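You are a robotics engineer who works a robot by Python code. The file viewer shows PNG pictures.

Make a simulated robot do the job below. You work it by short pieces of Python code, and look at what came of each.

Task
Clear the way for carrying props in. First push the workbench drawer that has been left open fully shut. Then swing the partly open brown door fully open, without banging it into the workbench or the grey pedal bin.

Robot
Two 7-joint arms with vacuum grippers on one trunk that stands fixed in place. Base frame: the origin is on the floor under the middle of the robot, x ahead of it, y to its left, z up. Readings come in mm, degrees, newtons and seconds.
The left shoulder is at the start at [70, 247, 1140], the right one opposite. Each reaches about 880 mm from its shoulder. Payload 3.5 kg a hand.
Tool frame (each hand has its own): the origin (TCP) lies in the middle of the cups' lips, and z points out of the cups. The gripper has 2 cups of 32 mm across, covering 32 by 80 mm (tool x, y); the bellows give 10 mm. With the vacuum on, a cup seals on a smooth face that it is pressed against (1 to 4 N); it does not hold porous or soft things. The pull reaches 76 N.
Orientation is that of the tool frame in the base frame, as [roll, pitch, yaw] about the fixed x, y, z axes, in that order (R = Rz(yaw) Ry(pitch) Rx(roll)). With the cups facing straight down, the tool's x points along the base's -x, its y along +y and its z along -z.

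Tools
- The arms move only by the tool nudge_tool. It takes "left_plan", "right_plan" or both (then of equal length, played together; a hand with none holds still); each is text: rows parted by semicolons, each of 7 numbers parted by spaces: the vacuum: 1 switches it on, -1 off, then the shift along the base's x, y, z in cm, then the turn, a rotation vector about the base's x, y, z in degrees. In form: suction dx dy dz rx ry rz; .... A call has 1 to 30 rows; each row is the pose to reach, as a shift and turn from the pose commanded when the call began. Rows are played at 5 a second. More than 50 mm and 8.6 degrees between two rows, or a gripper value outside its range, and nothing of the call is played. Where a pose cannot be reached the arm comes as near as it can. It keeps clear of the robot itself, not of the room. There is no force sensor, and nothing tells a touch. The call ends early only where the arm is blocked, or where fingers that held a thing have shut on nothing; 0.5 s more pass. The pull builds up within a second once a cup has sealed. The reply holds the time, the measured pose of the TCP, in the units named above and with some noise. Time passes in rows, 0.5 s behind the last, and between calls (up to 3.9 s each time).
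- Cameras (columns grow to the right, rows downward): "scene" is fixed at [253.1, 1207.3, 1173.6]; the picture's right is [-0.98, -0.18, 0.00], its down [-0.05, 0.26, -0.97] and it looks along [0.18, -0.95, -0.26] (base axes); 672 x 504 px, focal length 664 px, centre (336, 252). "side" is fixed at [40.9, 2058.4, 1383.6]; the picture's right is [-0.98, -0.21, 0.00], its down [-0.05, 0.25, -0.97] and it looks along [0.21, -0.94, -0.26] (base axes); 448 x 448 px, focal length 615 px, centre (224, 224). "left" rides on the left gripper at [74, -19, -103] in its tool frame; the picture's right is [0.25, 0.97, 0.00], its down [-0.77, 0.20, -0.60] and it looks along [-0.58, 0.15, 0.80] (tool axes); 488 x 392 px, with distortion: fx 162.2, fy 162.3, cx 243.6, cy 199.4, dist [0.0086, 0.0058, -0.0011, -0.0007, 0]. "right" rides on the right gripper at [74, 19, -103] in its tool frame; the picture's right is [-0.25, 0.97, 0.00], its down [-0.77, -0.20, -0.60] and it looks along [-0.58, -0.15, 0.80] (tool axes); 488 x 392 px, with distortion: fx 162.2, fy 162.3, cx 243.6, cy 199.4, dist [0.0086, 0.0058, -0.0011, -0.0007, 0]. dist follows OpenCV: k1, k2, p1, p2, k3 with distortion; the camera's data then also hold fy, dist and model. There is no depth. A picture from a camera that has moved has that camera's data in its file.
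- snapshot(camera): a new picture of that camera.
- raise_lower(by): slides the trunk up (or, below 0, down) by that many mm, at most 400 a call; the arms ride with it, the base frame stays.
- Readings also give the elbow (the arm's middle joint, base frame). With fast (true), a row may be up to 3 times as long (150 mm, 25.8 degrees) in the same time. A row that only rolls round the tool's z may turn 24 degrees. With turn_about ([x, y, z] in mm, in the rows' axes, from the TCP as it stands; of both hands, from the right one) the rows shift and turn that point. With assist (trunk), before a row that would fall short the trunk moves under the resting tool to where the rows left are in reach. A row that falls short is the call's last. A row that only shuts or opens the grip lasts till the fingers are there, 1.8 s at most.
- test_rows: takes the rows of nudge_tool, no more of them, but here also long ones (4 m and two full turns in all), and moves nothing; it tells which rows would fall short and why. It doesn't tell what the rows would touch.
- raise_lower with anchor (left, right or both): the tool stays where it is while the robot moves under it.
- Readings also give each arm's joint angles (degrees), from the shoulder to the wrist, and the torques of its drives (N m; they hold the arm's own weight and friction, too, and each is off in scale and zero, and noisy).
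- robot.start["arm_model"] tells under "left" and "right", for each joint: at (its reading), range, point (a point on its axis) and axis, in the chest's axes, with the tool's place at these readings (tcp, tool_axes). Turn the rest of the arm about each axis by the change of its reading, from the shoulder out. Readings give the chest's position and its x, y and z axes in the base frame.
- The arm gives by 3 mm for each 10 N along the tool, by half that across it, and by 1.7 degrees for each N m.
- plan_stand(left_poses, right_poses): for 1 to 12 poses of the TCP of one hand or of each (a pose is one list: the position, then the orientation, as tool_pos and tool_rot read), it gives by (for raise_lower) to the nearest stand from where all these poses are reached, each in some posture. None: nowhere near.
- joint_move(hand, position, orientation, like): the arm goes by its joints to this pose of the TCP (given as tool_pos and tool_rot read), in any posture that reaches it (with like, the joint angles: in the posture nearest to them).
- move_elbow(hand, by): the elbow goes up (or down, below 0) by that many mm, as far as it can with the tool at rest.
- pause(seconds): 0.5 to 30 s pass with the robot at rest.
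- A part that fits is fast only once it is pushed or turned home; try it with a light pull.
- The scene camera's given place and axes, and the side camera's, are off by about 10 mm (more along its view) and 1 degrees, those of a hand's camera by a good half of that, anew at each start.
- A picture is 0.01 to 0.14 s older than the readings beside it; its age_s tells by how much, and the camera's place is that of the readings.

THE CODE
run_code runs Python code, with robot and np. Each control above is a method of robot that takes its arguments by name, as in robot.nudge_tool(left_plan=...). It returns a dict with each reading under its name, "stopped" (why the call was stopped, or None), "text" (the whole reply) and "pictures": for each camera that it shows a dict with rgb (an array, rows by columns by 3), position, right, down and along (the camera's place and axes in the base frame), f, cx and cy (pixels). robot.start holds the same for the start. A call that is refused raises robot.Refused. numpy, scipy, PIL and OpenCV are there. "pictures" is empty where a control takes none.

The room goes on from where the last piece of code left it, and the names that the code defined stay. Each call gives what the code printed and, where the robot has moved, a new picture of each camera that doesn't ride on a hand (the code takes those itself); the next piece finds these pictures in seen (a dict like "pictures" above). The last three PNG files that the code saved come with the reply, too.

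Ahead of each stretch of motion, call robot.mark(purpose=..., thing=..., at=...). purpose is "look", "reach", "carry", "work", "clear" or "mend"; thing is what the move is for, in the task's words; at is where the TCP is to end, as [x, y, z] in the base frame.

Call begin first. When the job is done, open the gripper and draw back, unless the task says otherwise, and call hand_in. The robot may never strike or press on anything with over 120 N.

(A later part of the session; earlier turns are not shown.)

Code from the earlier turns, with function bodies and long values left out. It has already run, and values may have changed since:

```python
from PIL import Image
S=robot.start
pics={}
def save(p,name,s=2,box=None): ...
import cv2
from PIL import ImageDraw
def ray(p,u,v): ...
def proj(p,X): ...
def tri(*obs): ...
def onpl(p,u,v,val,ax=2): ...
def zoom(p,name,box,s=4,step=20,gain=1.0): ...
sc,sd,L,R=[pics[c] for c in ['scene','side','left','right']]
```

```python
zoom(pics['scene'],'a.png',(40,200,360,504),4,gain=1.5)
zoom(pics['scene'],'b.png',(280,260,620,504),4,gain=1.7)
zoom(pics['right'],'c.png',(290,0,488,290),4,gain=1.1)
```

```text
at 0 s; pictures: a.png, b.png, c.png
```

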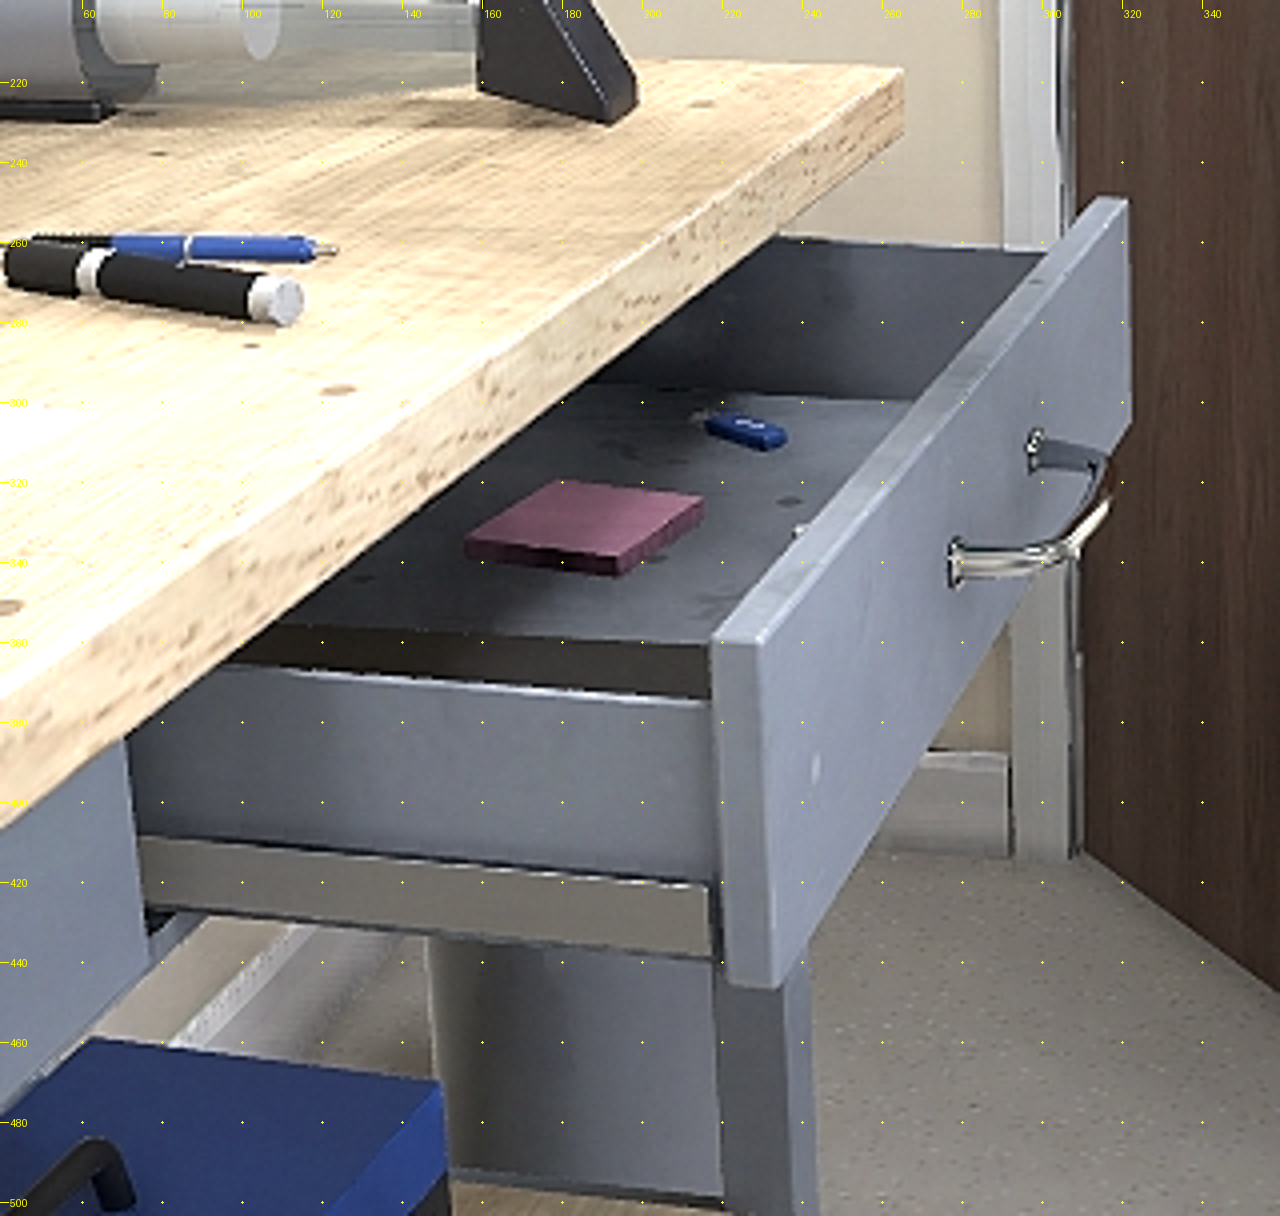

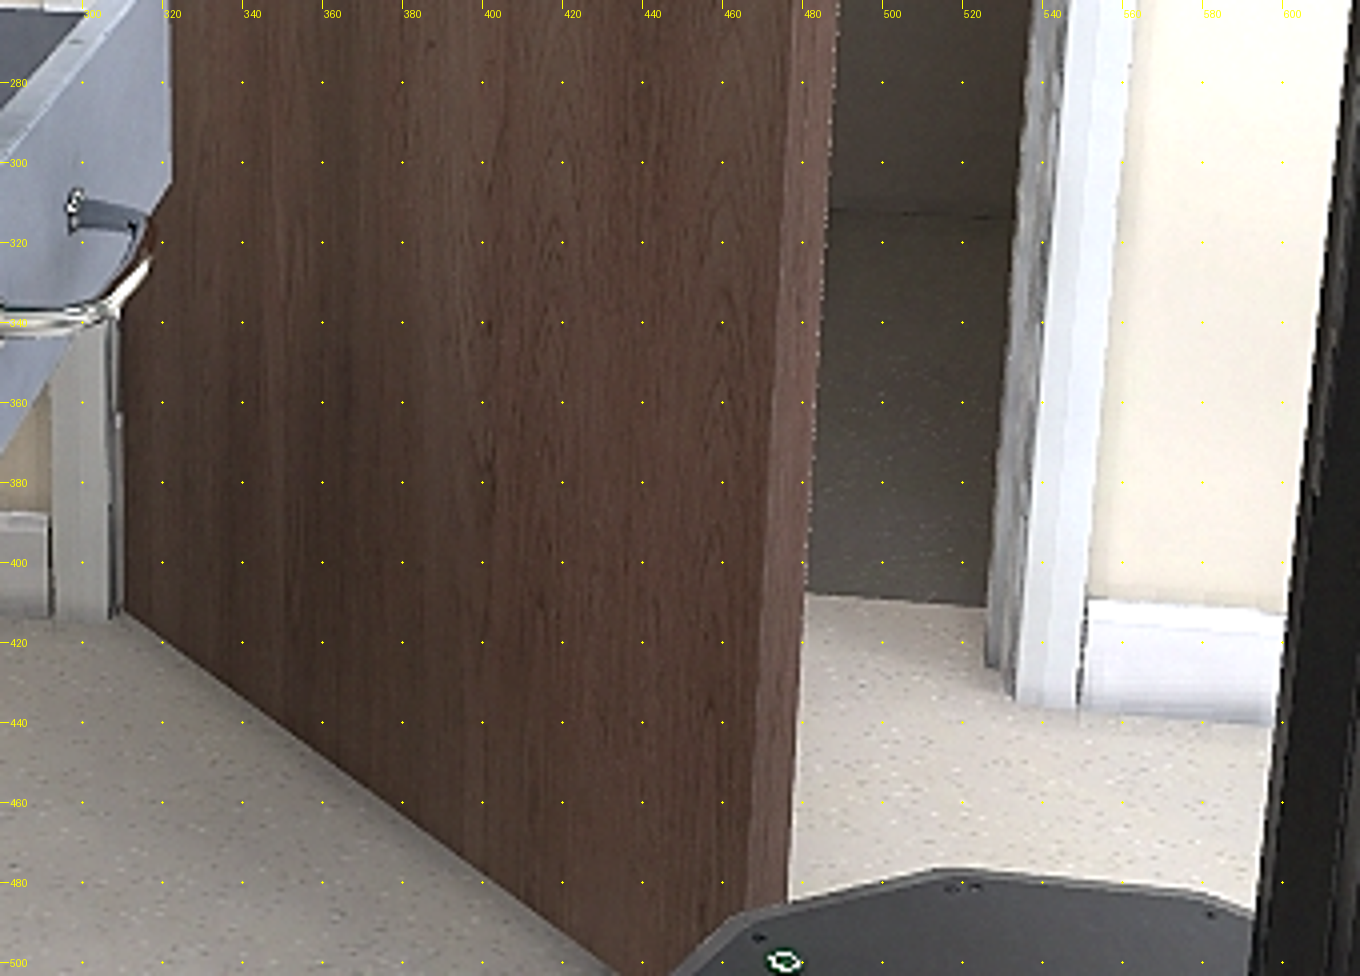

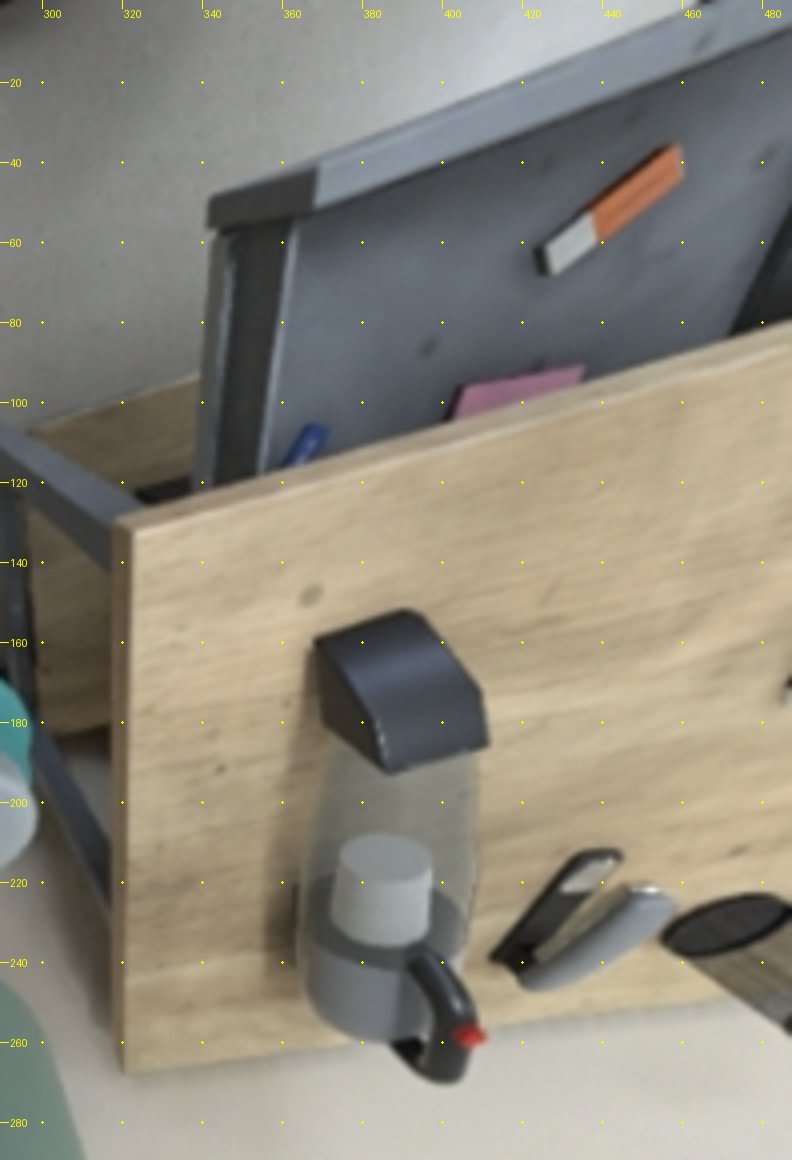

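```python
from scipy.optimize import least_squares
from scipy.spatial.transform import Rotation as Ro
def corr(p,c):
    q=dict(p);B=np.array([p['right'],p['down'],p['along']],float).T
    U,_,Vt=np.linalg.svd(B);B=U@Vt
    q['position']=np.array(p['position'])+B@np.array(c[:3])
    B2=B@Ro.from_rotvec(np.radians(c[3:])).as_matrix()
    q['right'],q['down'],q['along']=B2.T
    return q
P0={};PRI={}
for c,(st,sr) in {'scene':(8,.8),'side':(8,.8),'left':(4,.5),'right':(4,.5)}.items():
    for i in range(6):
        P0[f'{c}{i}']=0;PRI[f'{c}{i}']=(0,(st*(1.6 if i==2 else 1)) if i<3 else sr)
P0.update(psi=0,bx=650,by=-150,bz=890,bt=35,dx=504,dy0=-48,dy1=513,dz1=845,dz0=727,dt=18,cx=680,hz=785,hy0=170,hy1=300,
  Hx=745,Hy=-955,W=780,a0=45,T=40,gz=8,bD=700)
PRI.update(gz=(8,3),T=(40,5))
def rm(P,x,y,z):
    a=np.radians(P['psi']);x-=600
    return np.array([600+x*np.cos(a)-y*np.sin(a),x*np.sin(a)+y*np.cos(a),z])
def door(P,s,t,z,a='a0'):
    a=np.radians(P[a] if isinstance(a,str) else a)
    e=np.array([-np.cos(a),np.sin(a),0]);n=np.array([np.sin(a),np.cos(a),0])
    return np.array([P['Hx'],P['Hy'],z])+s*e+t*n
PIC={'sc':('scene',sc),'sd':('side',sd),'L':('left',L),'R':('right',R)}
OBS=[]
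def pt(name,f,sig=.7,**o):
    for k,uv in o.items(): OBS.append(('p',name,f,k,uv,sig))
def ln(name,f,sig=.7,**o):
    for k,uvs in o.items():
        for uv in uvs: OBS.append(('l',name,f,k,uv,sig))
def free(name,z=None,sig=.8,**o):
    if len(o)>1: X=tri(*[(PIC[k][1],*uv) for k,uv in o.items()])[0]
    for i in range(2 if z is not None else 3):P0[name+'xyz'[i]]=X[i]
    pt(name,lambda P:np.array([P[name+'x'],P[name+'y'],P[name+'z'] if z is None else (P[z] if isinstance(z,str) else z)]),sig,**o)
lt=np.array([539.3,73.7,1110]);rt=np.array([557.2,-330,1218.6])
pt('ltcp',lambda P:lt,sc=(286.7,123.7),sd=(205.8,149))
pt('rtcp',lambda P:rt,sc=(322.8,64.8),sd=(226.5,107.7))
pt('bc',lambda P:rm(P,P['bx'],P['by'],P['bz']),sc=(265.3,216.5),sd=(193,195.5),L=(116.3,150.5),R=(322.7,132.3))
pt('bcl',lambda P:rm(P,P['bx'],P['by'],P['bz']-P['bt']),sc=(265.3,233),sd=(193,205.5),L=(126,144.3),R=(318,128.5))
pt('bback',lambda P:rm(P,P['bx']+P['bD'],P['by'],P['bz']),R=(322.5,268))
ln('bedge',lambda P:(rm(P,P['bx'],0,P['bz']),rm(P,P['bx'],500,P['bz'])),R=[(487,86),(420,105)],L=[(300,196),(487,236.5),(180,165.5)],sc=[(40,373.5),(160,290)])
ln('bedgel',lambda P:(rm(P,P['bx'],0,P['bz']-P['bt']),rm(P,P['bx'],500,P['bz']-P['bt'])),R=[(487,79.5),(400,104.5)],L=[(296,184),(370,201.5),(193,160)],sc=[(40,406.5),(186,296)],sd=[(90,290),(175,219.5)])
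pt('dtf',lambda P:rm(P,P['dx'],P['dy0'],P['dz1']),sc=(321.5,249.3),sd=(224,215),L=(179.7,77.3),R=(369,40.7))
pt('dtf2',lambda P:rm(P,P['dx']+P['dt'],P['dy0'],P['dz1']),sc=(313,248.7),L=(179.2,88),R=(368.3,51.3))
pt('dtn',lambda P:rm(P,P['dx'],P['dy1'],P['dz1']),sc=(230,360),sd=(180,261),L=(431.3,155.7))
pt('dtn2',lambda P:rm(P,P['dx']+P['dt'],P['dy1'],P['dz1']),sc=(217,359),sd=(175.3,260.7),L=(424.7,161.7))
pt('dbn',lambda P:rm(P,P['dx'],P['dy1'],P['dz0']),sc=(234,446.7),sd=(181.5,301))
pt('dbf',lambda P:rm(P,P['dx'],P['dy0'],P['dz0']),sc=(322.3,305),sd=(224,246.5),R=(341.7,48.7))
pt('closed',lambda P:rm(P,P['cx'],P['dy1']+6,P['dz0']),sc=(77,440),sd=(112,294))
ln('closedl',lambda P:(rm(P,P['cx'],500,P['dz0']),rm(P,P['cx'],700,P['dz0'])),sc=[(40,477)],sd=[(90,318)])
pt('h0',lambda P:rm(P,P['dx'],P['hy0'],P['hz']),sc=(298,311.7),sd=(211,246.7),L=(285,107.5))
pt('h1',lambda P:rm(P,P['dx'],P['hy1'],P['hz']),sc=(278,340),sd=(201,258.5),L=(336,123.5))
free('knot1','bz',sc=(215,225.3),sd=(165,200.7),L=(175.3,192.3),R=(367.2,148.3))
free('knot2','bz',sc=(124,297),sd=(131,234.7),L=(357.7,217))
free('knot3','bz',sc=(39,351.5),sd=(105,254),L=(418,230))
free('pentip',sc=(124,262),sd=(124,219.5),L=(292,228.5))
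free('spot',sc=(236.7,324.7),L=(245.5,148.7),R=(396.5,86.3))
free('eras',L=(267.5,148),R=(427.5,68.3))
free('fr1',0,sc=(307,414.3),sd=(216.5,327.3),L=(64,74.5),R=(177.5,144),sig=1.2)
free('fr2',0,sc=(292.5,414),sd=(207,326.7),L=(68,86),R=(179.7,150),sig=1.2)
free('fr3',0,sc=(533.3,435.5),sd=(368,341))
free('leg',0,sd=(176.7,417),R=(285,102),sig=1.)
pt('dh',lambda P:door(P,0,0,P['gz']),sig=1.,sc=(310.3,412),sd=(218.7,325),L=(60,71),R=(173.5,142))
pt('df',lambda P:door(P,P['W'],0,P['gz']),R=(211.5,12))
ln('dbot',lambda P:(door(P,0,0,P['gz']),door(P,700,0,P['gz'])),sc=[(433,503),(359,447.7)],sd=[(286,369)],L=[(119.5,0),(90,35.5)],R=[(192,80),(180,122)])
ln('dedge',lambda P:(door(P,P['W'],0,0),door(P,P['W'],0,500)),sc=[(489.5,45),(478,259),(466,486)],sd=[(327.5,2),(314,356),(318.5,238)],R=[(206,0)])
ln('dedge2',lambda P:(door(P,P['W'],-P['T'],0),door(P,P['W'],-P['T'],500)),sc=[(500,65),(489,259),(476.5,484)],sd=[(335.5,2),(321.7,354),(326.5,238)])
ln('dhinge',lambda P:(door(P,0,0,0),door(P,0,0,500)),sig=1.,sc=[(306.5,100),(308,240)],sd=[(217.3,2),(218.3,200)],L=[(0,68)],R=[(130,182)])
def camc(P,c):return [P[f'{c}{i}'] for i in range(6)]
def fit(verbose=True):
    names=list(P0)
    def res(x,lab=False):
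        P=dict(zip(names,x));C={k:corr(p,camc(P,c)) for k,(c,p) in PIC.items()}
        r=[];l=[]
        for t,n,f,k,uv,sig in OBS:
            p=C[k]
            if t=='p':
                e=(proj(p,f(P))-np.array(uv))/sig;r+=list(e);l+=[(n,k)]*2
            else:
                A,B=f(P);o,d=ray(p,*uv);nn=np.cross(A-o,B-o);nn/=np.linalg.norm(nn)
                r.append(nn@d/(d@p['along'])*p['f']/np.hypot(nn@p['right'],nn@p['down'])/sig);l.append((n,k))
        for k,(m,s) in PRI.items(): r.append((P[k]-m)/s);l.append((k,'prior'))
        return (np.array(r),l) if lab else np.array(r)
    s=least_squares(res,[P0[n] for n in names],loss='soft_l1',f_scale=1.5,x_scale='jac')
    sd_=np.sqrt(np.diag(np.linalg.pinv(s.jac.T@s.jac)))
    r,l=res(s.x,True)
    if verbose:
        print('; '.join(f'{n}={v:.1f}±{e:.1f}' for n,v,e in zip(names,s.x,sd_)))
        print('rms',np.sqrt((r**2).mean()),[(a,round(b,1)) for a,b in zip(l,r) if abs(b)>2])
    P0.update(zip(names,s.x))
    return dict(zip(names,s.x))
P=fit()
```

```text
scene0=4.7±3.7; scene1=-5.4±2.3; scene2=-0.3±5.3; scene3=0.7±0.1; scene4=0.3±0.2; scene5=0.3±0.1; side0=6.3±6.1; side1=-3.3±4.0; side2=0.2±7.3; side3=0.1±0.1; side4=-0.2±0.2; side5=0.1±0.1; left0=2.6±3.3; left1=7.0±1.6; left2=7.4±1.8; left3=0.2±0.2; left4=0.2±0.2; left5=-0.1±0.2; right0=-0.9±3.3; right1=5.3±2.6; right2=1.1±3.1; right3=0.2±0.2; right4=-0.5±0.2; right5=1.1±0.2; psi=-0.0±0.2; bx=648.6±1.4; by=-149.9±3.3; bz=900.1±1.3; bt=36.3±1.0; dx=504.8±1.3; dy0=-47.8±3.3; dy1=502.8±4.1; dz1=857.5±1.3; dz0=739.1±1.8; dt=16.4±0.6; cx=710.3±2.3; hz=799.4±1.6; hy0=161.6±3.6; hy1=291.0±3.8; Hx=737.5±3.5; Hy=-955.2±7.4; W=782.4±4.8; a0=45.2±0.3; T=40.1±1.7; gz=7.9±2.5; bD=643.4±9.0; knot1x=721.7±1.7; knot1y=-38.8±3.4; knot2x=680.0±2.1; knot2y=421.2±4.0; knot3x=679.9±2.5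; knot3y=610.4±4.4; pentipx=758.1±2.1; pentipy=271.2±3.9; pentipz=905.6±1.7; spotx=633.3±1.7; spoty=107.1±3.7; spotz=747.8±2.0; erasx=611.6±2.4; erasy=165.8±4.5; erasz=756.7±5.7; fr1x=750.4±4.6; fr1y=-945.7±7.5; fr2x=803.6±4.6; fr2y=-944.5±7.4; fr3x=-51.4±4.0; fr3y=-939.8±7.9; legx=707.1±4.1; legy=-63.7±7.1
rms 0.8733108725413888 [(('bedge', 'L'), np.float64(4.1)), (('bedge', 'sc'), np.float64(-2.1)), (('dbn', 'sc'), np.float64(3.1)), (('closed', 'sc'), np.float64(3.7)), (('closed', 'sc'), np.float64(-5.0)), (('closed', 'sd'), np.float64(3.5)), (('closedl', 'sc'), np.float64(-3.7)), (('right5', 'prior'), np.float64(2.1))]
at 0 s; pictures: none, as the robot has not moved
```

```python
OBS[:]=[o for o in OBS if o[1]!='closed']
P0['cy']=530
pt('closed',lambda P:rm(P,P['cx'],P['cy'],P['dz0']),sc=(77,440),sd=(112,294))
ln('closedv',lambda P:(rm(P,P['cx'],P['cy'],700),rm(P,P['cx'],P['cy'],800)),sc=[(70.5,385)],sd=[(110.5,274)])
P=fit()
C={k:corr(p,camc(P,c)) for k,(c,p) in PIC.items()}
for uv in [(249,133.3),(240,137),(234,147),(258,136.5),(264,145)]: print('R bottom',onpl(C['R'],*uv,0))
for uv in [(160,118.5),(172,123),(180,132),(183,141),(152,121)]: print('L bottom',onpl(C['L'],*uv,0))
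print('hinge block',tri((C['R'],254,148),(C['L'],152,137.5),(C['sd'],163,306)),tri((C['R'],264.5,153.5),(C['L'],162,148),(C['sd'],149.5,309)))
for z in (280,300,320):
  print(z,[onpl(C['R'],*uv,z)[:2] for uv in [(232.5,166),(250,149),(269.5,165),(245,183)]])
zoom(pics['side'],'a.png',(0,230,200,448),6,gain=1.5)
zoom(pics['right'],'b.png',(210,110,300,200),10,10,gain=1.5)
zoom(pics['right'],'c.png',(0,120,210,392),4,gain=1.5)
```

```text
scene0=5.2±3.7; scene1=-6.1±2.3; scene2=-1.5±5.2; scene3=0.7±0.1; scene4=0.3±0.2; scene5=0.2±0.1; side0=6.2±6.0; side1=-4.1±4.0; side2=0.0±7.3; side3=0.1±0.1; side4=-0.2±0.2; side5=0.1±0.1; left0=2.6±3.3; left1=6.1±1.6; left2=8.4±1.7; left3=0.1±0.2; left4=0.1±0.2; left5=-0.1±0.2; right0=-0.9±3.3; right1=4.6±2.5; right2=1.6±3.1; right3=0.3±0.2; right4=-0.5±0.2; right5=1.1±0.2; psi=-0.1±0.2; bx=648.4±1.4; by=-149.5±3.3; bz=899.7±1.3; bt=36.3±1.0; dx=504.6±1.3; dy0=-47.6±3.3; dy1=501.0±4.1; dz1=857.0±1.3; dz0=740.6±1.6; dt=16.5±0.6; cx=705.5±2.0; hz=799.0±1.6; hy0=161.1±3.6; hy1=290.2±3.8; Hx=736.9±3.5; Hy=-953.5±7.3; W=782.1±4.8; a0=45.2±0.3; T=40.0±1.7; gz=8.0±2.5; bD=642.8±9.0; knot1x=721.5±1.7; knot1y=-38.7±3.4; knot2x=680.5±2.1; knot2y=420.5±4.0; knot3x=680.6±2.5; knot3y=609.7±4.3; pentipx=758.4±2.1; pentipy=270.7±3.9; pentipz=905.2±1.7; spotx=633.2±1.7; spoty=107.2±3.7; spotz=747.6±2.0; erasx=611.3±2.4; erasy=165.2±4.5; erasz=757.8±5.6; fr1x=749.7±4.6; fr1y=-944.1±7.4; fr2x=802.8±4.6; fr2y=-942.8±7.3; fr3x=-51.9±3.9; fr3y=-938.4±7.8; legx=706.6±4.1; legy=-62.8±7.0; cy=521.5±4.4
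rms 0.732142391114141 [(('bedge', 'L'), np.float64(4.0)), (('bedge', 'sc'), np.float64(-2.1)), (('closed', 'sd'), np.float64(5.2)), (('right5', 'prior'), np.float64(2.3))]
R bottom [ 837.4 -361.    -0. ]
R bottom [ 845.  -436.4    0. ]
R bottom [ 907.6 -506.3    0. ]
R bottom [ 880.  -298.7    0. ]
R bottom [ 958.6 -266.3    0. ]
L bottom [ 839.6 -427.8    0. ]
L bottom [ 847.3 -350.2    0. ]
L bottom [ 893.2 -296.     0. ]
L bottom [ 951.9 -273.3    0. ]
L bottom [ 870.1 -480.8    0. ]
hinge block (array([ 837.6, -334.8,  355.6]), [7.0, 6.4, 7.4]) (array([ 882.3, -283.4,  359.8]), [2.7, 6.4, 6.2])
280 [array([ 942. , -515.9]), array([ 859.3, -369. ]), array([1005. , -266.7]), array([1098.2, -468.8])]
300 [array([ 933.3, -512. ]), array([ 852.1, -367.9]), array([ 995.1, -267.6]), array([1086.5, -465.8])]
320 [array([ 924.5, -508.1]), array([ 845. , -366.8]), array([ 985.1, -268.4]), array([1074.7, -462.8])]
at 0 s; pictures: a.png, b.png, c.png
```

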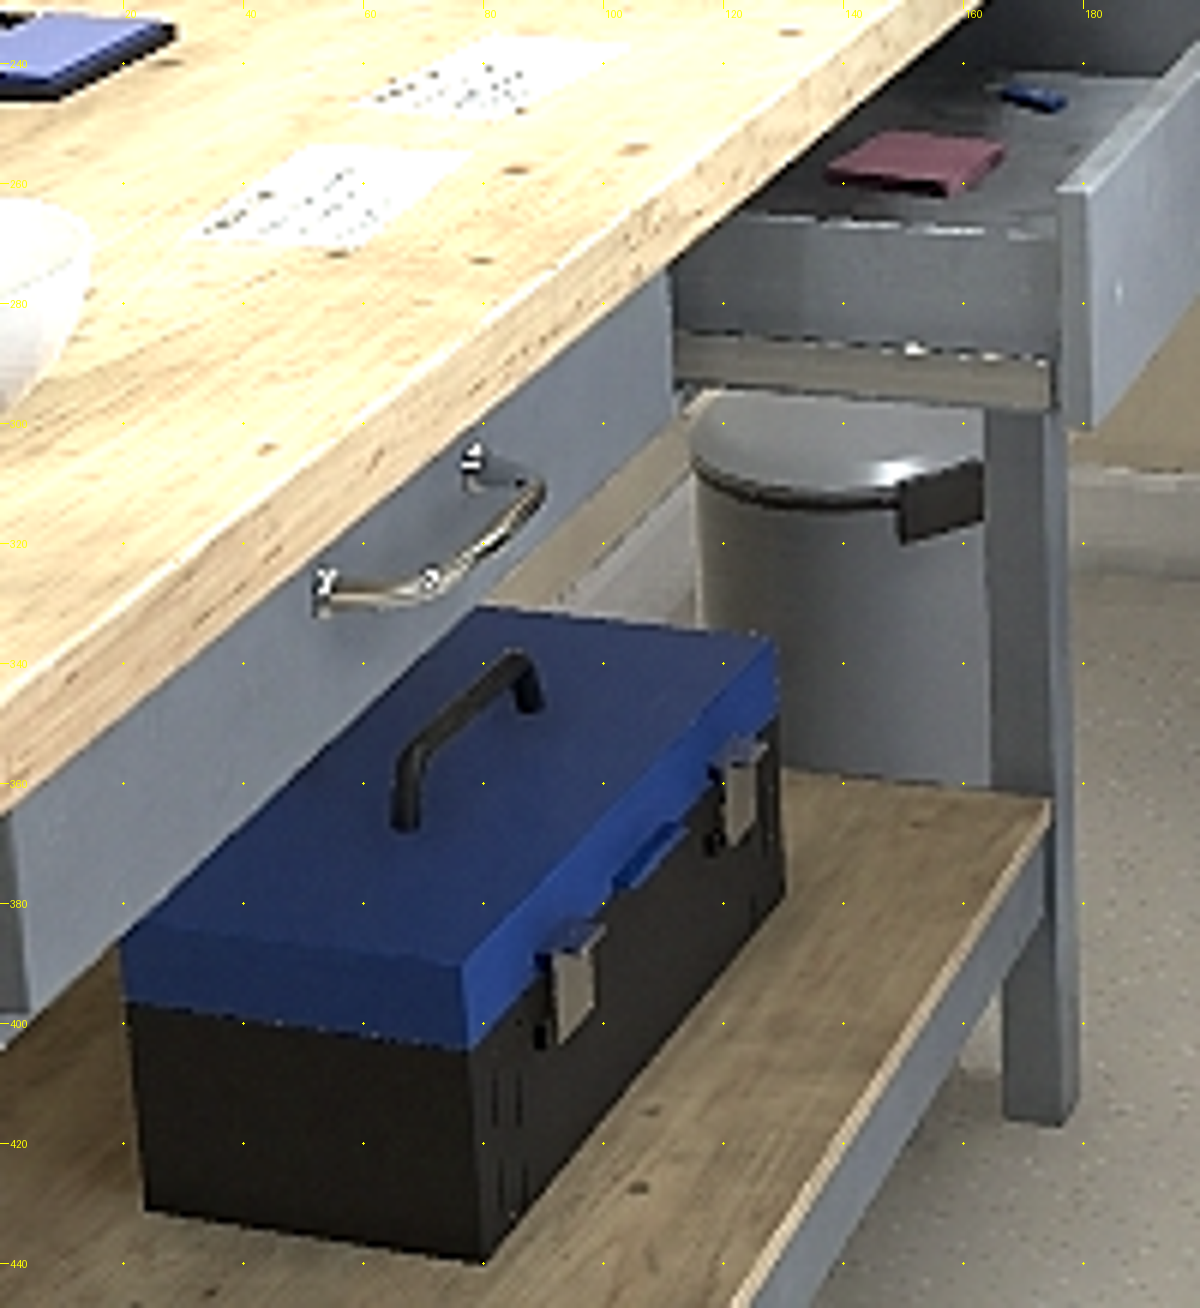

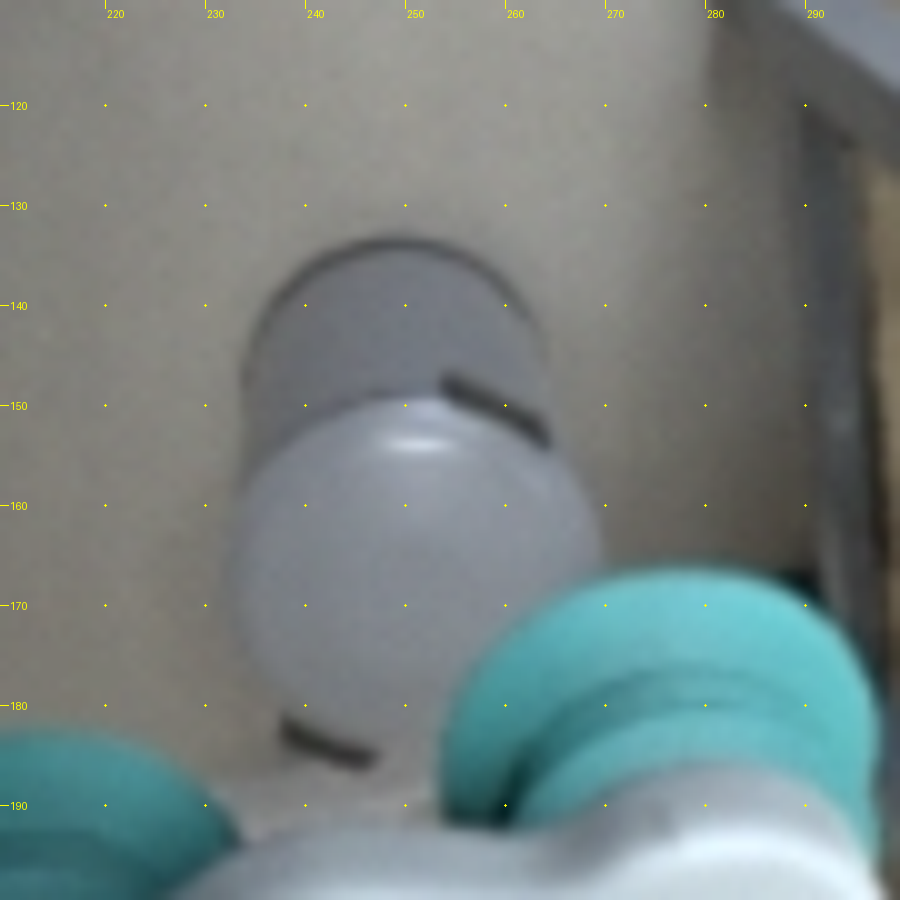

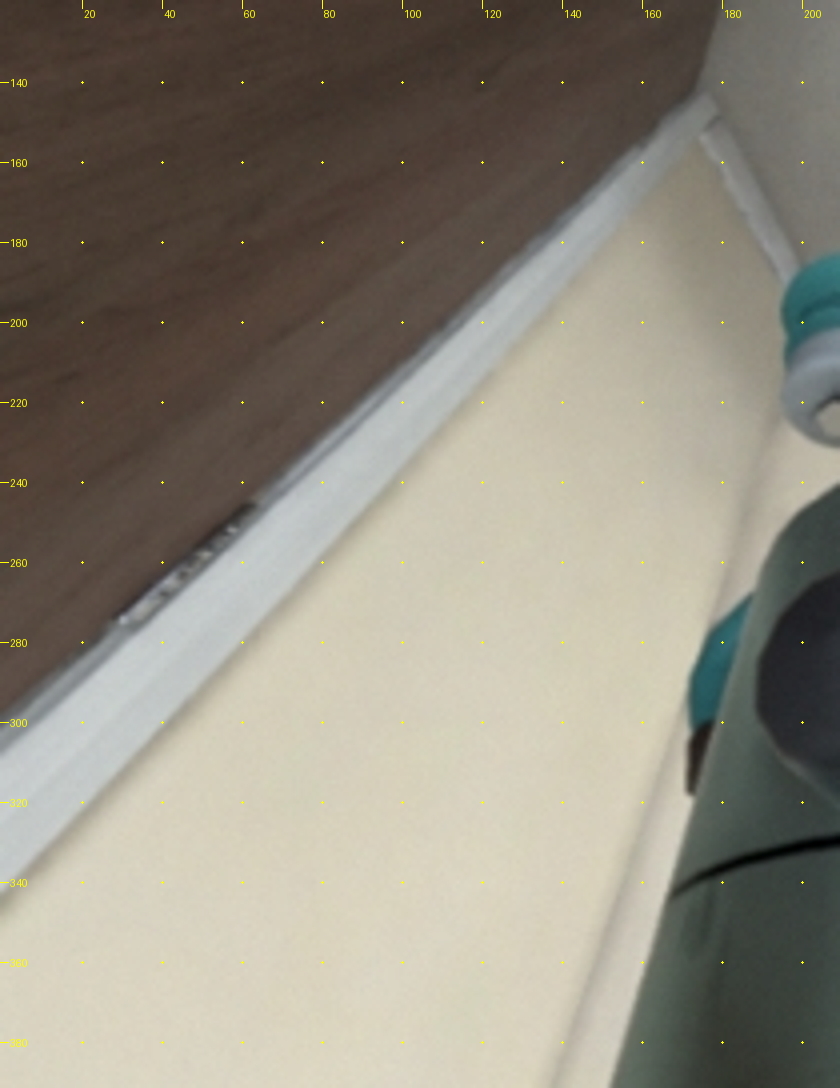

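```python
OBS[:]=[o for o in OBS if not(o[1]=='closed' and o[3]=='sd')]
ln('closedl',lambda P:(rm(P,P['cx'],500,P['dz0']),rm(P,P['cx'],700,P['dz0'])),sd=[(4,398.5),(19,386)])
ln('closedh',lambda P:(rm(P,P['cx'],500,P['hz']),rm(P,P['cx'],700,P['hz'])),sd=[(78,307),(53,328)])
OBS[:]=[o for o in OBS if not(o[1]=='closedl' and o[4]==(90,318))]
P=fit(False);print(P['cx'],P['cy'],P['psi'],P['dx'])
C={k:corr(p,camc(P,c)) for k,(c,p) in PIC.items()}
print('base top',tri((C['sc'],475.5,499.5),(C['sd'],314,362)),tri((C['sc'],513,477),(C['sd'],341,352.5)))
AM=S['arm_model']
def fk(h,q,cz=1140.):
    m=AM[h];Rm=np.eye(3);t=np.array([0.5,0,cz]);pts=[];axs=[]
    for i in range(7):
        p=np.array(m['point'][i]);a=np.array(m['axis'][i]);a=a/np.linalg.norm(a)
        pts.append(Rm@p+t);axs.append(Rm@a)
        Ri=cv2.Rodrigues(a*np.radians(q[i]-m['at'][i]))[0]
        t=t+Rm@(p-Ri@p);Rm=Rm@Ri
    return Rm@np.array(m['tcp'])+t,Rm@np.array(m['tool_axes']).T,np.array(pts),np.array(axs)
def ik(h,pos,Rt,q0,cz=1140.,w=.02):
    rg=np.array(AM[h]['range']);q0=np.clip(np.array(q0,float),rg[:,0]+.01,rg[:,1]-.01)
    def r(q):
        p,Rm,_,_=fk(h,q,cz)
        return np.r_[p-pos,300*Ro.from_matrix(Rm@Rt.T).as_rotvec(),w*(q-q0)]
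    s=least_squares(r,q0,bounds=(rg[:,0],rg[:,1]))
    return s.x,np.linalg.norm(s.fun[:6])
np.set_printoptions(precision=1,suppress=True,linewidth=160)
print(fk('right',[0]*7))
def eul(r):return Ro.from_euler('xyz',r,degrees=True).as_matrix()
def rows(poses,p0,R0,suc=-1):
    out=[]
    for i,(p,Rm) in enumerate(poses):
        d=(np.array(p)-p0)/10;rv=np.degrees(Ro.from_matrix(Rm@R0.T).as_rotvec())
        s=suc[i] if hasattr(suc,'__len__') else suc
        out.append(f'{s} '+' '.join(f'{v:.3f}' for v in [*d,*rv]))
    return '; '.join(out)
Rdown=eul([180,0,180])
def Ry(a):return Ro.from_euler('y',a,degrees=True).as_matrix()
def Rz(a):return Ro.from_euler('z',a,degrees=True).as_matrix()
def bez(cp,t):
    cp=[np.array(c,float) for c in cp]
    while len(cp)>1: cp=[a*(1-t)+b*t for a,b in zip(cp,cp[1:])]
    return cp[0]
for yy in (90,360):
    N=16;poses=[]
    q=np.array(S['left_joint angles'])
    for i in range(1,N+1):
        t=i/N;t=t*t*(3-2*t)
        p=bez([lt,[450,74+(yy-74)*.3,1050],[410,yy,800],[480,yy,795]],t);Rm=Ry(-90*t)@Rdown
        poses.append((p,Rm));q,e=ik('left',p,Rm,q)
        if i%2==0:print(p,q,round(e,1),fk('left',q)[2][3])
    r=robot.test_rows(left_plan=rows(poses+[([715,yy,795],Rm)],lt,Rdown));print(r)
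```

```text
704.607645063234 523.6742164157647 -0.05056245378197185 504.5394959963861
base top (array([ 171.9, -161.3,  252.2]), [0.3, 0.3]) (array([  74.2, -308.5,  229.3]), [3.0, 3.0])
(array([  70.5, -246.7,  259.2]), array([[-1.,  0.,  0.],
       [ 0.,  1., -0.],
       [-0., -0., -1.]]), array([[  70.3, -174.1, 1140.1],
       [  70.3, -246.6, 1140.1],
       [  70.3, -246.7, 1032.9],
       [  39.2, -246.6,  782.9],
       [  70.4, -246.6,  526.9],
       [  70.5, -246.6,  449.2],
       [  70.4, -246.7,  394.2]]), array([[ 0., -1.,  0.],
       [-1.,  0., -0.],
       [ 0., -0., -1.],
       [ 0.,  1., -0.],
       [-1.,  0., -0.],
       [-0., -1.,  0.],
       [ 0., -0., -1.]]))
[ 528.1   74.4 1101.2] [150.8  -0.2  34.6  96.9  29.3 -51.1   6.6] 0.0 [ 266.9  227.8 1439.4]
[ 501.3   76.5 1069.6] [154.    1.8  37.3 111.8  28.7 -31.7  13.3] 0.0 [ 249.3  239.  1450.7]
[ 471.3   79.8 1009.8] [153.1  -2.3  38.8 128.7  29.9  -2.   25. ] 0.0 [ 252.7  213.  1446.9]
[449.9  83.8 931.9] [143.7 -22.6  36.6 138.4  39.6  31.7  51.6] 0.0 [ 281.2   92.4 1385.6]
[444.7  87.2 859.5] [112.3 -23.   35.5 131.8  84.   49.4  77.5] 35.9 [ 377.6   90.6 1238.8]
[455.   89.2 813.6] [100.9 -23.   24.8 117.4  84.   60.2  75.2] 90.3 [ 393.5   95.2 1173.9]
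[471.6  89.9 797. ] [ 93.1 -23.   18.8 104.5  84.   66.4  73.2] 117.3 [ 396.3   98.  1128.5]
[480.  90. 795.] [ 90.2 -23.   16.8  98.8  84.   68.5  72.1] 125.2 [ 395.7   98.9 1111.3]
{'stopped': None, 'text': 'left hand would fall short: row 10, 11, 12, 13, 14, 15, 16, 17 (row 10: joint 5 at its end (1 is at the shoulder); short by 34.0 mm and 8.0 degrees; another posture of the arm reaches the last pose; with assist the robot looks for a place from which the rows are in reach)', 'left hand would fall short': 'row 10, 11, 12, 13, 14, 15, 16, 17 (row 10: joint 5 at its end (1 is at the shoulder); short by 34.0 mm and 8.0 degrees; another posture of the arm reaches the last pose; with assist the robot looks for a place from which the rows are in reach)', 'pictures': {}}
[ 528.1   85.4 1101.2] [151.2   0.8  33.7  97.8  29.2 -50.7   5.6] 0.0 [ 265.   234.4 1441. ]
[ 501.3  121.2 1069.6] [155.6   6.2  33.  115.2  28.2 -30.2   8.8] 0.0 [ 241.3  268.4 1454.6]
[ 471.3  179.7 1009.8] [155.2  10.9  27.4 135.4  28.    3.3  10.9] 0.0 [ 243.5  300.5 1449.4]
[449.9 249.1 931.9] [141.2   1.8   0.5 144.    1.   46.9  -1. ] 16.6 [ 318.4  257.9 1398.8]
[444.7 309.8 859.5] [  77.7   64.    34.8  141.5  -77.5   55.8 -139.6] 0.1 [ 233.3  560.2 1078.6]
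[455.  346.5 813.6] [  56.5   64.2   47.1  125.3  -84.    34.3 -138.2] 0.0 [ 205.4  558.6 1025.5]
[471.6 358.9 797. ] [  40.9   62.1   63.9  113.4  -84.    23.6 -135.3] 0.0 [185.7 549.4 986.2]
[480. 360. 795.] [  36.5   60.5   69.7  109.2  -84.    20.2 -134.5] 0.0 [181.4 543.3 971.8]
{'stopped': None, 'text': 'left hand would fall short: row 8, 9, 10, 11, 12, 13, 14, 15, 16, 17 (row 8: joint 4 at its end (1 is at the shoulder); short by 45.0 mm and 7.0 degrees; another posture of the arm reaches the last pose; with assist the robot looks for a place from which the rows are in reach)', 'left hand would fall short': 'row 8, 9, 10, 11, 12, 13, 14, 15, 16, 17 (row 8: joint 4 at its end (1 is at the shoulder); short by 45.0 mm and 7.0 degrees; another posture of the arm reaches the last pose; with assist the robot looks for a place from which the rows are in reach)', 'pictures': {}}
at 0 s; pictures: scene, side
```

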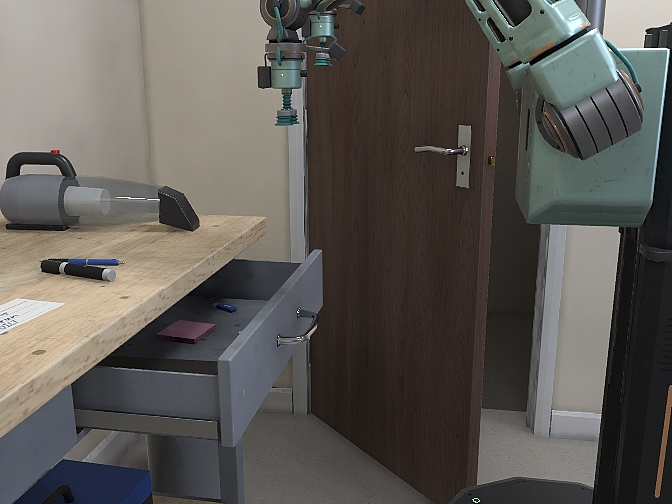

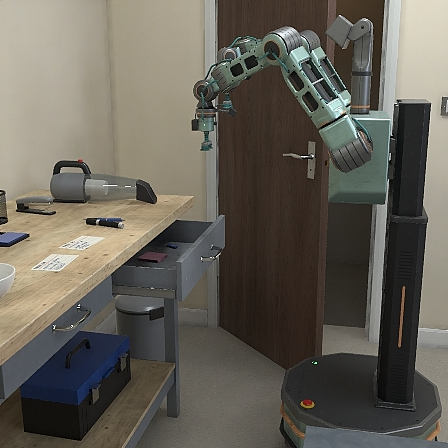

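```python
rng=np.random.default_rng(0)
def ikz(h,pos,zdir,q0,j3,cz=1140.):
    rg=np.array(AM[h]['range']);idx=[0,1,3,4,5]
    def mk(x):
        q=np.zeros(7);q[idx]=x;q[2]=j3;return q
    def r(x):
        p,Rm,_,_=fk(h,mk(x),cz);return np.r_[p-pos,300*(Rm[:,2]-zdir)]
    s=least_squares(r,np.clip(np.array(q0,float)[idx],rg[idx,0]+.1,rg[idx,1]-.1),bounds=(rg[idx,0],rg[idx,1]),max_nfev=40)
    return mk(s.x),np.linalg.norm(s.fun)
def fam(h,pos,zdir,cz=1140.,j3s=range(-140,141,20),n=5):
    rg=np.array(AM[h]['range']);out=[]
    for j3 in j3s:
        for k in range(n):
            q,e=ikz(h,np.array(pos,float),np.array(zdir,float),rng.uniform(rg[:,0],rg[:,1])*.7,j3,cz)
            if e<.5 and not any(np.abs(q-o).max()<3 for o in out):
                out.append(q);f=fk(h,q,cz);print('  ',q[:6],'elb',f[2][3],'toolx',f[1][:,0])
    return out
import time;t0=time.time()
for p in ([485,355,795],[712,355,795]):
    print(p);fam('left',p,[1,0,0],j3s=range(-20,141,20))
for a in (45,95):
    p=door(P,650,-40,850,a);print(a,p);fam('right',p,[np.sin(np.radians(a)),np.cos(np.radians(a)),0])
print(time.time()-t0)
```

```text
[485, 355, 795]
   [ 29.8  60.6  80.  109.6 -79.1  18.8] elb [165.9 543.1 962.2] toolx [ 0.  -0.7  0.7]
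   [ 15.4  60.6 100.  110.6 -70.4  15.1] elb [129.1 543.  946.7] toolx [ 0.  -0.7  0.7]
   [  1.3  57.9 120.  111.7 -60.9  11.7] elb [ 90.8 535.2 928. ] toolx [ 0.  -0.6  0.8]
   [-11.2  51.8 140.  112.7 -49.    8.1] elb [ 47.6 515.2 903.4] toolx [-0.  -0.6  0.8]
[712, 355, 795]
   [ 84.7  -5.2 -20.   75.2  30.4  76.6] elb [ 422.8  224.9 1078.1] toolx [ 0.   0.8 -0.7]
   [ 84.7  20.1   0.   69.9 -55.6  65.5] elb [ 401.4  369.7 1078.3] toolx [-0.  -0.8 -0.6]
   [ 79.   30.4  20.   68.5 -60.4  52.3] elb [ 372.7  418.1 1051.7] toolx [ 0.  -0.9 -0.3]
   [ 71.5  37.5  40.   69.  -58.9  41. ] elb [ 343.2  448.4 1023.9] toolx [ 0.  -1.  -0.1]
   [ 62.4  42.   60.   70.1 -55.   31.6] elb [314.3 465.8 994.9] toolx [ 0.  -1.   0.1]
   [ 52.2  44.   80.   71.5 -49.7  23.6] elb [286.8 473.  965.3] toolx [ 0.  -1.   0.3]
   [ 41.6  43.6 100.   72.9 -43.3  16.8] elb [260.2 471.1 934.7] toolx [-0.  -0.9  0.4]
   [ 31.6  40.7 120.   74.4 -35.3  10.9] elb [234.6 459.2 902.5] toolx [-0.  -0.8  0.6]
   [ 22.9  34.8 140.   75.9 -25.1   5.9] elb [210.8 434.5 868.8] toolx [ 0.  -0.7  0.7]
45 [ 249.1 -521.7  850. ]
   [ 98.4 100.6   0.   87.  -83.9 -55.9] elb [   9.7 -597.7 1099.7] toolx [-0.7  0.7 -0. ]
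   [ 95.5 112.7  20.   93.2 -53.5 -65.8] elb [ -54.4 -580.2 1098.7] toolx [-0.7  0.7  0.2]
   [107.7 128.8  40.   97.   12.7 -70. ] elb [-121.  -537.5 1054.2] toolx [-0.5  0.5  0.8]
95 [ 753.8 -302.   850. ]
   [  30.   -19.  -140.    77.5   22.3   14.8] elb [ 263.2 -149.4  853.9] toolx [-0.  -0.5  0.9]
   [ 89.9 -14.3 -20.   74.8  41.2  61.8] elb [ 419.  -168.8 1110.1] toolx [-0.1 -0.9 -0.5]
   [97.5  4.7  0.  78.6  0.9 71.1] elb [ 427.3 -276.1 1155.6] toolx [-0. -0. -1.]
   [ 90.1  23.2  20.   75.  -39.9  62.8] elb [ 402.8 -377.6 1111.6] toolx [ 0.1  0.8 -0.5]
   [ 80.7  31.8  40.   73.5 -47.4  53.1] elb [ 376.7 -417.6 1066.1] toolx [ 0.1  1.  -0.2]
   [ 70.5  36.5  60.   73.3 -48.1  44.4] elb [ 350.9 -437.4 1024.3] toolx [0.1 1.  0.1]
   [ 59.6  38.3  80.   73.8 -45.9  36.6] elb [ 325.8 -444.2  984.3] toolx [0.1 0.9 0.3]
   [ 48.8  37.5 100.   74.6 -41.8  29.6] elb [ 301.1 -439.7  945.1] toolx [0.1 0.9 0.5]
   [ 38.5  33.8 120.   75.7 -35.8  23.1] elb [ 276.9 -422.9  906. ] toolx [0.1 0.7 0.7]
   [ 29.9  27.  140.   76.9 -27.6  17.3] elb [ 254.1 -390.9  868.2] toolx [0.1 0.6 0.8]
4.671824932098389
at 0 s; pictures: none, as the robot has not moved
```

```python
def ondoor(p,u,v,t=0,a='a0'):
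    o,d=ray(p,u,v);A=door(P,0,t,0,a);e=door(P,1,t,0,a)-A;n=door(P,0,t+1,0,a)-A
    X=o+d*((A-o)@n)/(d@n);return np.array([(X-A)@e,X[2]])
print('rose',ondoor(C['sc'],464,150),ondoor(C['sd'],311,156),'plate',ondoor(C['sc'],464,125),ondoor(C['sc'],462,186.5),'tip',ondoor(C['sc'],414,149,55),ondoor(C['sd'],282,154.5,55),'knee',ondoor(C['sc'],447,151,55))
for n,a,b in [('chest front low near',(528,223),(329.5,202)),('chest back low near',(643,226.5),(384,203)),('chest top back near',(669,49),(390,120)),('column top',(646,29),(396,100)),('col collar',(640,247),(389,216))]:
    print(n,tri((C['sc'],*a),(C['sd'],*b)))
print(onpl(C['sd'],377,404,240),onpl(C['sd'],415,408,240),onpl(C['sd'],376,372,240))
for s_,z_ in ((720,700),(720,800),(650,700),(720,1150)):
  for a in (45,96):
    p=door(P,s_,-40-(30 if a==45 else 0),z_,a);print(s_,z_,a,p);fam('right',p,[np.sin(np.radians(a)),np.cos(np.radians(a)),0],j3s=list(range(-140,141,20)) if a==45 else (0,40,140),n=8)
```

```text
rose [ 718.  1019.6] [ 717.3 1019.8] plate [ 714.2 1079.1] [716.8 930.3] tip [ 597.7 1015.7] [ 596.9 1015.7] knee [ 716.5 1020.3]
chest front low near (array([126. ,  85.8, 951.2]), [0.8, 0.8])
chest back low near (array([-43.1, 124.4, 961.9]), [1.4, 1.4])
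chest top back near (array([ -42.9,  156.6, 1223. ]), [1.6, 1.6])
column top (array([ -68.1,  -84.8, 1267.2]), [1.4, 1.4])
col collar (array([-64.6,  42.2, 905.5]), [2.7, 2.7])
[-64.6  79.8 240. ] [-191.3   78.5  240. ] [ -65.  -153.6  240. ]
720 700 45 [ 178.4 -493.4  700. ]
   [134.2 126.3 -20.   67.3 -59.2 -79.3] elb [ -66.9 -528.4  965.9] toolx [-0.7  0.7  0.3]
   [124.9 127.4   0.   75.8 -10.4 -80.1] elb [ -89.7 -530.4  990.3] toolx [-0.4  0.4  0.8]
720 700 96 [ 772.5 -232.8  700. ]
   [65.  -5.3  0.  32.5 19.7 56.3] elb [ 379.4 -213.8  961.4] toolx [-0.  -0.2 -1. ]
   [ 56.5   7.8  40.   25.9 -32.2  47.6] elb [ 354.5 -275.1  923.3] toolx [ 0.1  0.8 -0.6]
   [ 38.9   0.8 140.   22.1 -36.2 -14.9] elb [ 313.4 -231.9  876.9] toolx [0.1 0.6 0.8]
720 800 45 [ 178.4 -493.4  800. ]
   [ -64.4   42.5 -140.    91.    54.2  -70.9] elb [-144.9 -502.7 1010.9] toolx [-0.  0.  1.]
   [113.6 109.  -20.   84.7 -83.2 -62.6] elb [ -33.7 -580.9 1062.7] toolx [-0.7  0.7  0.1]
   [104.  115.8   0.   89.6 -61.9 -69.4] elb [ -72.9 -568.3 1072.2] toolx [-0.7  0.7  0.3]
   [100.6 125.6  20.   94.7 -21.4 -74.1] elb [-120.3 -543.2 1074.7] toolx [-0.5  0.5  0.7]
   [115.5 137.5  40.   91.   54.1 -70.9] elb [-144.9 -502.7 1011. ] toolx [-0.  0.  1.]
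720 800 96 [ 772.5 -232.8  800. ]
   [85.6 -7.9  0.  61.8 31.5 62.7] elb [ 420.7 -197.4 1082.3] toolx [-0.  -0.5 -0.9]
   [ 74.5  19.1  40.   60.  -39.2  57.9] elb [ 395.4 -344.7 1025. ] toolx [ 0.1  0.9 -0.3]
   [ 31.9  13.2 140.   61.6 -32.4   9.1] elb [ 276.8 -308.6  853.6] toolx [0.1 0.5 0.9]
650 700 45 [ 227.9 -542.9  700. ]
   [160.1 119.5 -20.   45.7  72.3 -95.8] elb [  34.8 -552.3  956. ] toolx [ 0.4 -0.4  0.9]
   [145.5 122.8   0.   56.5  51.  -86.5] elb [ -13.6 -546.7  962.8] toolx [ 0.1 -0.1  1. ]
   [136.4 124.8   0.   65.    1.9 -84.2] elb [ -47.8 -539.9  971. ] toolx [-0.4  0.4  0.8]
   [  -9.5   62.1  140.    41.4   77.9 -106.2] elb [  63.5 -553.   954. ] toolx [ 0.5 -0.5  0.7]
650 700 96 [ 765.1 -302.4  700. ]
   [67.8  2.3  0.  39.   8.1 60.9] elb [ 389.  -260.6  976.4] toolx [-0.  -0.1 -1. ]
   [ 56.3  14.7  40.   27.9 -37.7  44.3] elb [ 349.  -318.1  926.1] toolx [ 0.1  0.8 -0.5]
   [ 35.2  10.1 140.   31.5 -32.5 -13. ] elb [ 294.8 -289.7  863.9] toolx [0.1 0.7 0.7]
720 1150 45 [ 178.4 -493.4 1150. ]
720 1150 96 [ 772.5 -232.8 1150. ]
   [136.   -9.    0.   94.2  17.6  45.7] elb [ 337.6 -190.8 1372.5] toolx [-0.  -0.3 -0.9]
   [125.9  26.   40.   94.2  17.6  54.4] elb [ 351.5 -385.1 1314.2] toolx [ 0.1  0.5 -0.8]
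   [ 56.5  26.5 140.   94.3 -14.7  56.3] elb [ 357.6 -388.   978.8] toolx [0.1 0.6 0.8]
at 0 s; pictures: none, as the robot has not moved
```

```python
from scipy.optimize import minimize
rg=np.array(AM['right']['range'])
def nrm(a):return np.array([np.sin(np.radians(a)),np.cos(np.radians(a)),0])
def best(h,pos,zd,q0,cz=1140.):
    u=np.cross(zd,[0,0,1]);u/=np.linalg.norm(u);v=np.cross(zd,u)
    def eq(x):
        p,Rm,_,_=fk(h,np.r_[x[:6],0],cz);return np.r_[(p-pos)/10,57*Rm[:,2]@u,57*Rm[:,2]@v]
    s=minimize(lambda x:-x[6],np.r_[q0[:6],0],constraints=[{'type':'eq','fun':eq},{'type':'ineq','fun':lambda x:np.r_[x[:6]-rg[:6,0],rg[:6,1]-x[:6]]-x[6]}],method='SLSQP',options={'maxiter':150})
    return s.x[:6],s.x[6],np.abs(eq(s.x)).max()
for ob in (0,15,30):
  for s_ in (620,680,740):
    for z_ in (620,660,700,750,800):
        p=door(P,s_,-65,z_,45.2)
        q,m,e=best('right',p,nrm(45.2+ob),np.array([-9.5,55,135,45,65,-100.]))
        if e<.01 and m>0:print(ob,s_,z_,q,round(m,1),fk('right',np.r_[q,0])[2][3])
```

```text
0 620 620 [  -0.1   47.8  138.6   16.4   23.5 -106.6] 8.4 [  93.2 -497.3  884.8]
0 620 660 [  -2.1   56.   137.1   28.7   53.6 -105.1] 9.9 [  85.2 -531.   922.3]
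0 620 700 [  -4.    61.6  137.8   36.9   72.3 -105.8] 9.2 [  80.3 -551.1  951. ]
0 680 620 [  -6.6   50.9  136.9   28.5   52.6 -104.9] 10.1 [  65.2 -510.7  897.6]
0 680 660 [  -8.7   56.6  137.4   37.4   72.9 -105.4] 9.6 [  60.5 -533.4  925.1]
0 740 620 [ -12.3   50.7  136.7   35.8   68.6 -104.7] 10.3 [  40.9 -509.6  898.2]
15 620 620 [   2.3   45.3  140.3   10.1   58.1 -108.3] 6.7 [ 104.8 -486.7  876. ]
15 620 660 [  -2.9   51.9  144.4   23.3   81.4 -106.7] 2.6 [  83.6 -516.5  904.4]
15 680 620 [  -6.6   46.4  141.5   22.4   77.1 -109.5] 5.5 [  64.7 -492.2  878.9]
30 620 620 [   3.1   41.5  145.     4.    80.1 -112. ] 2.0 [ 111.  -469.8  862.4]
at 0 s; pictures: none, as the robot has not moved
```

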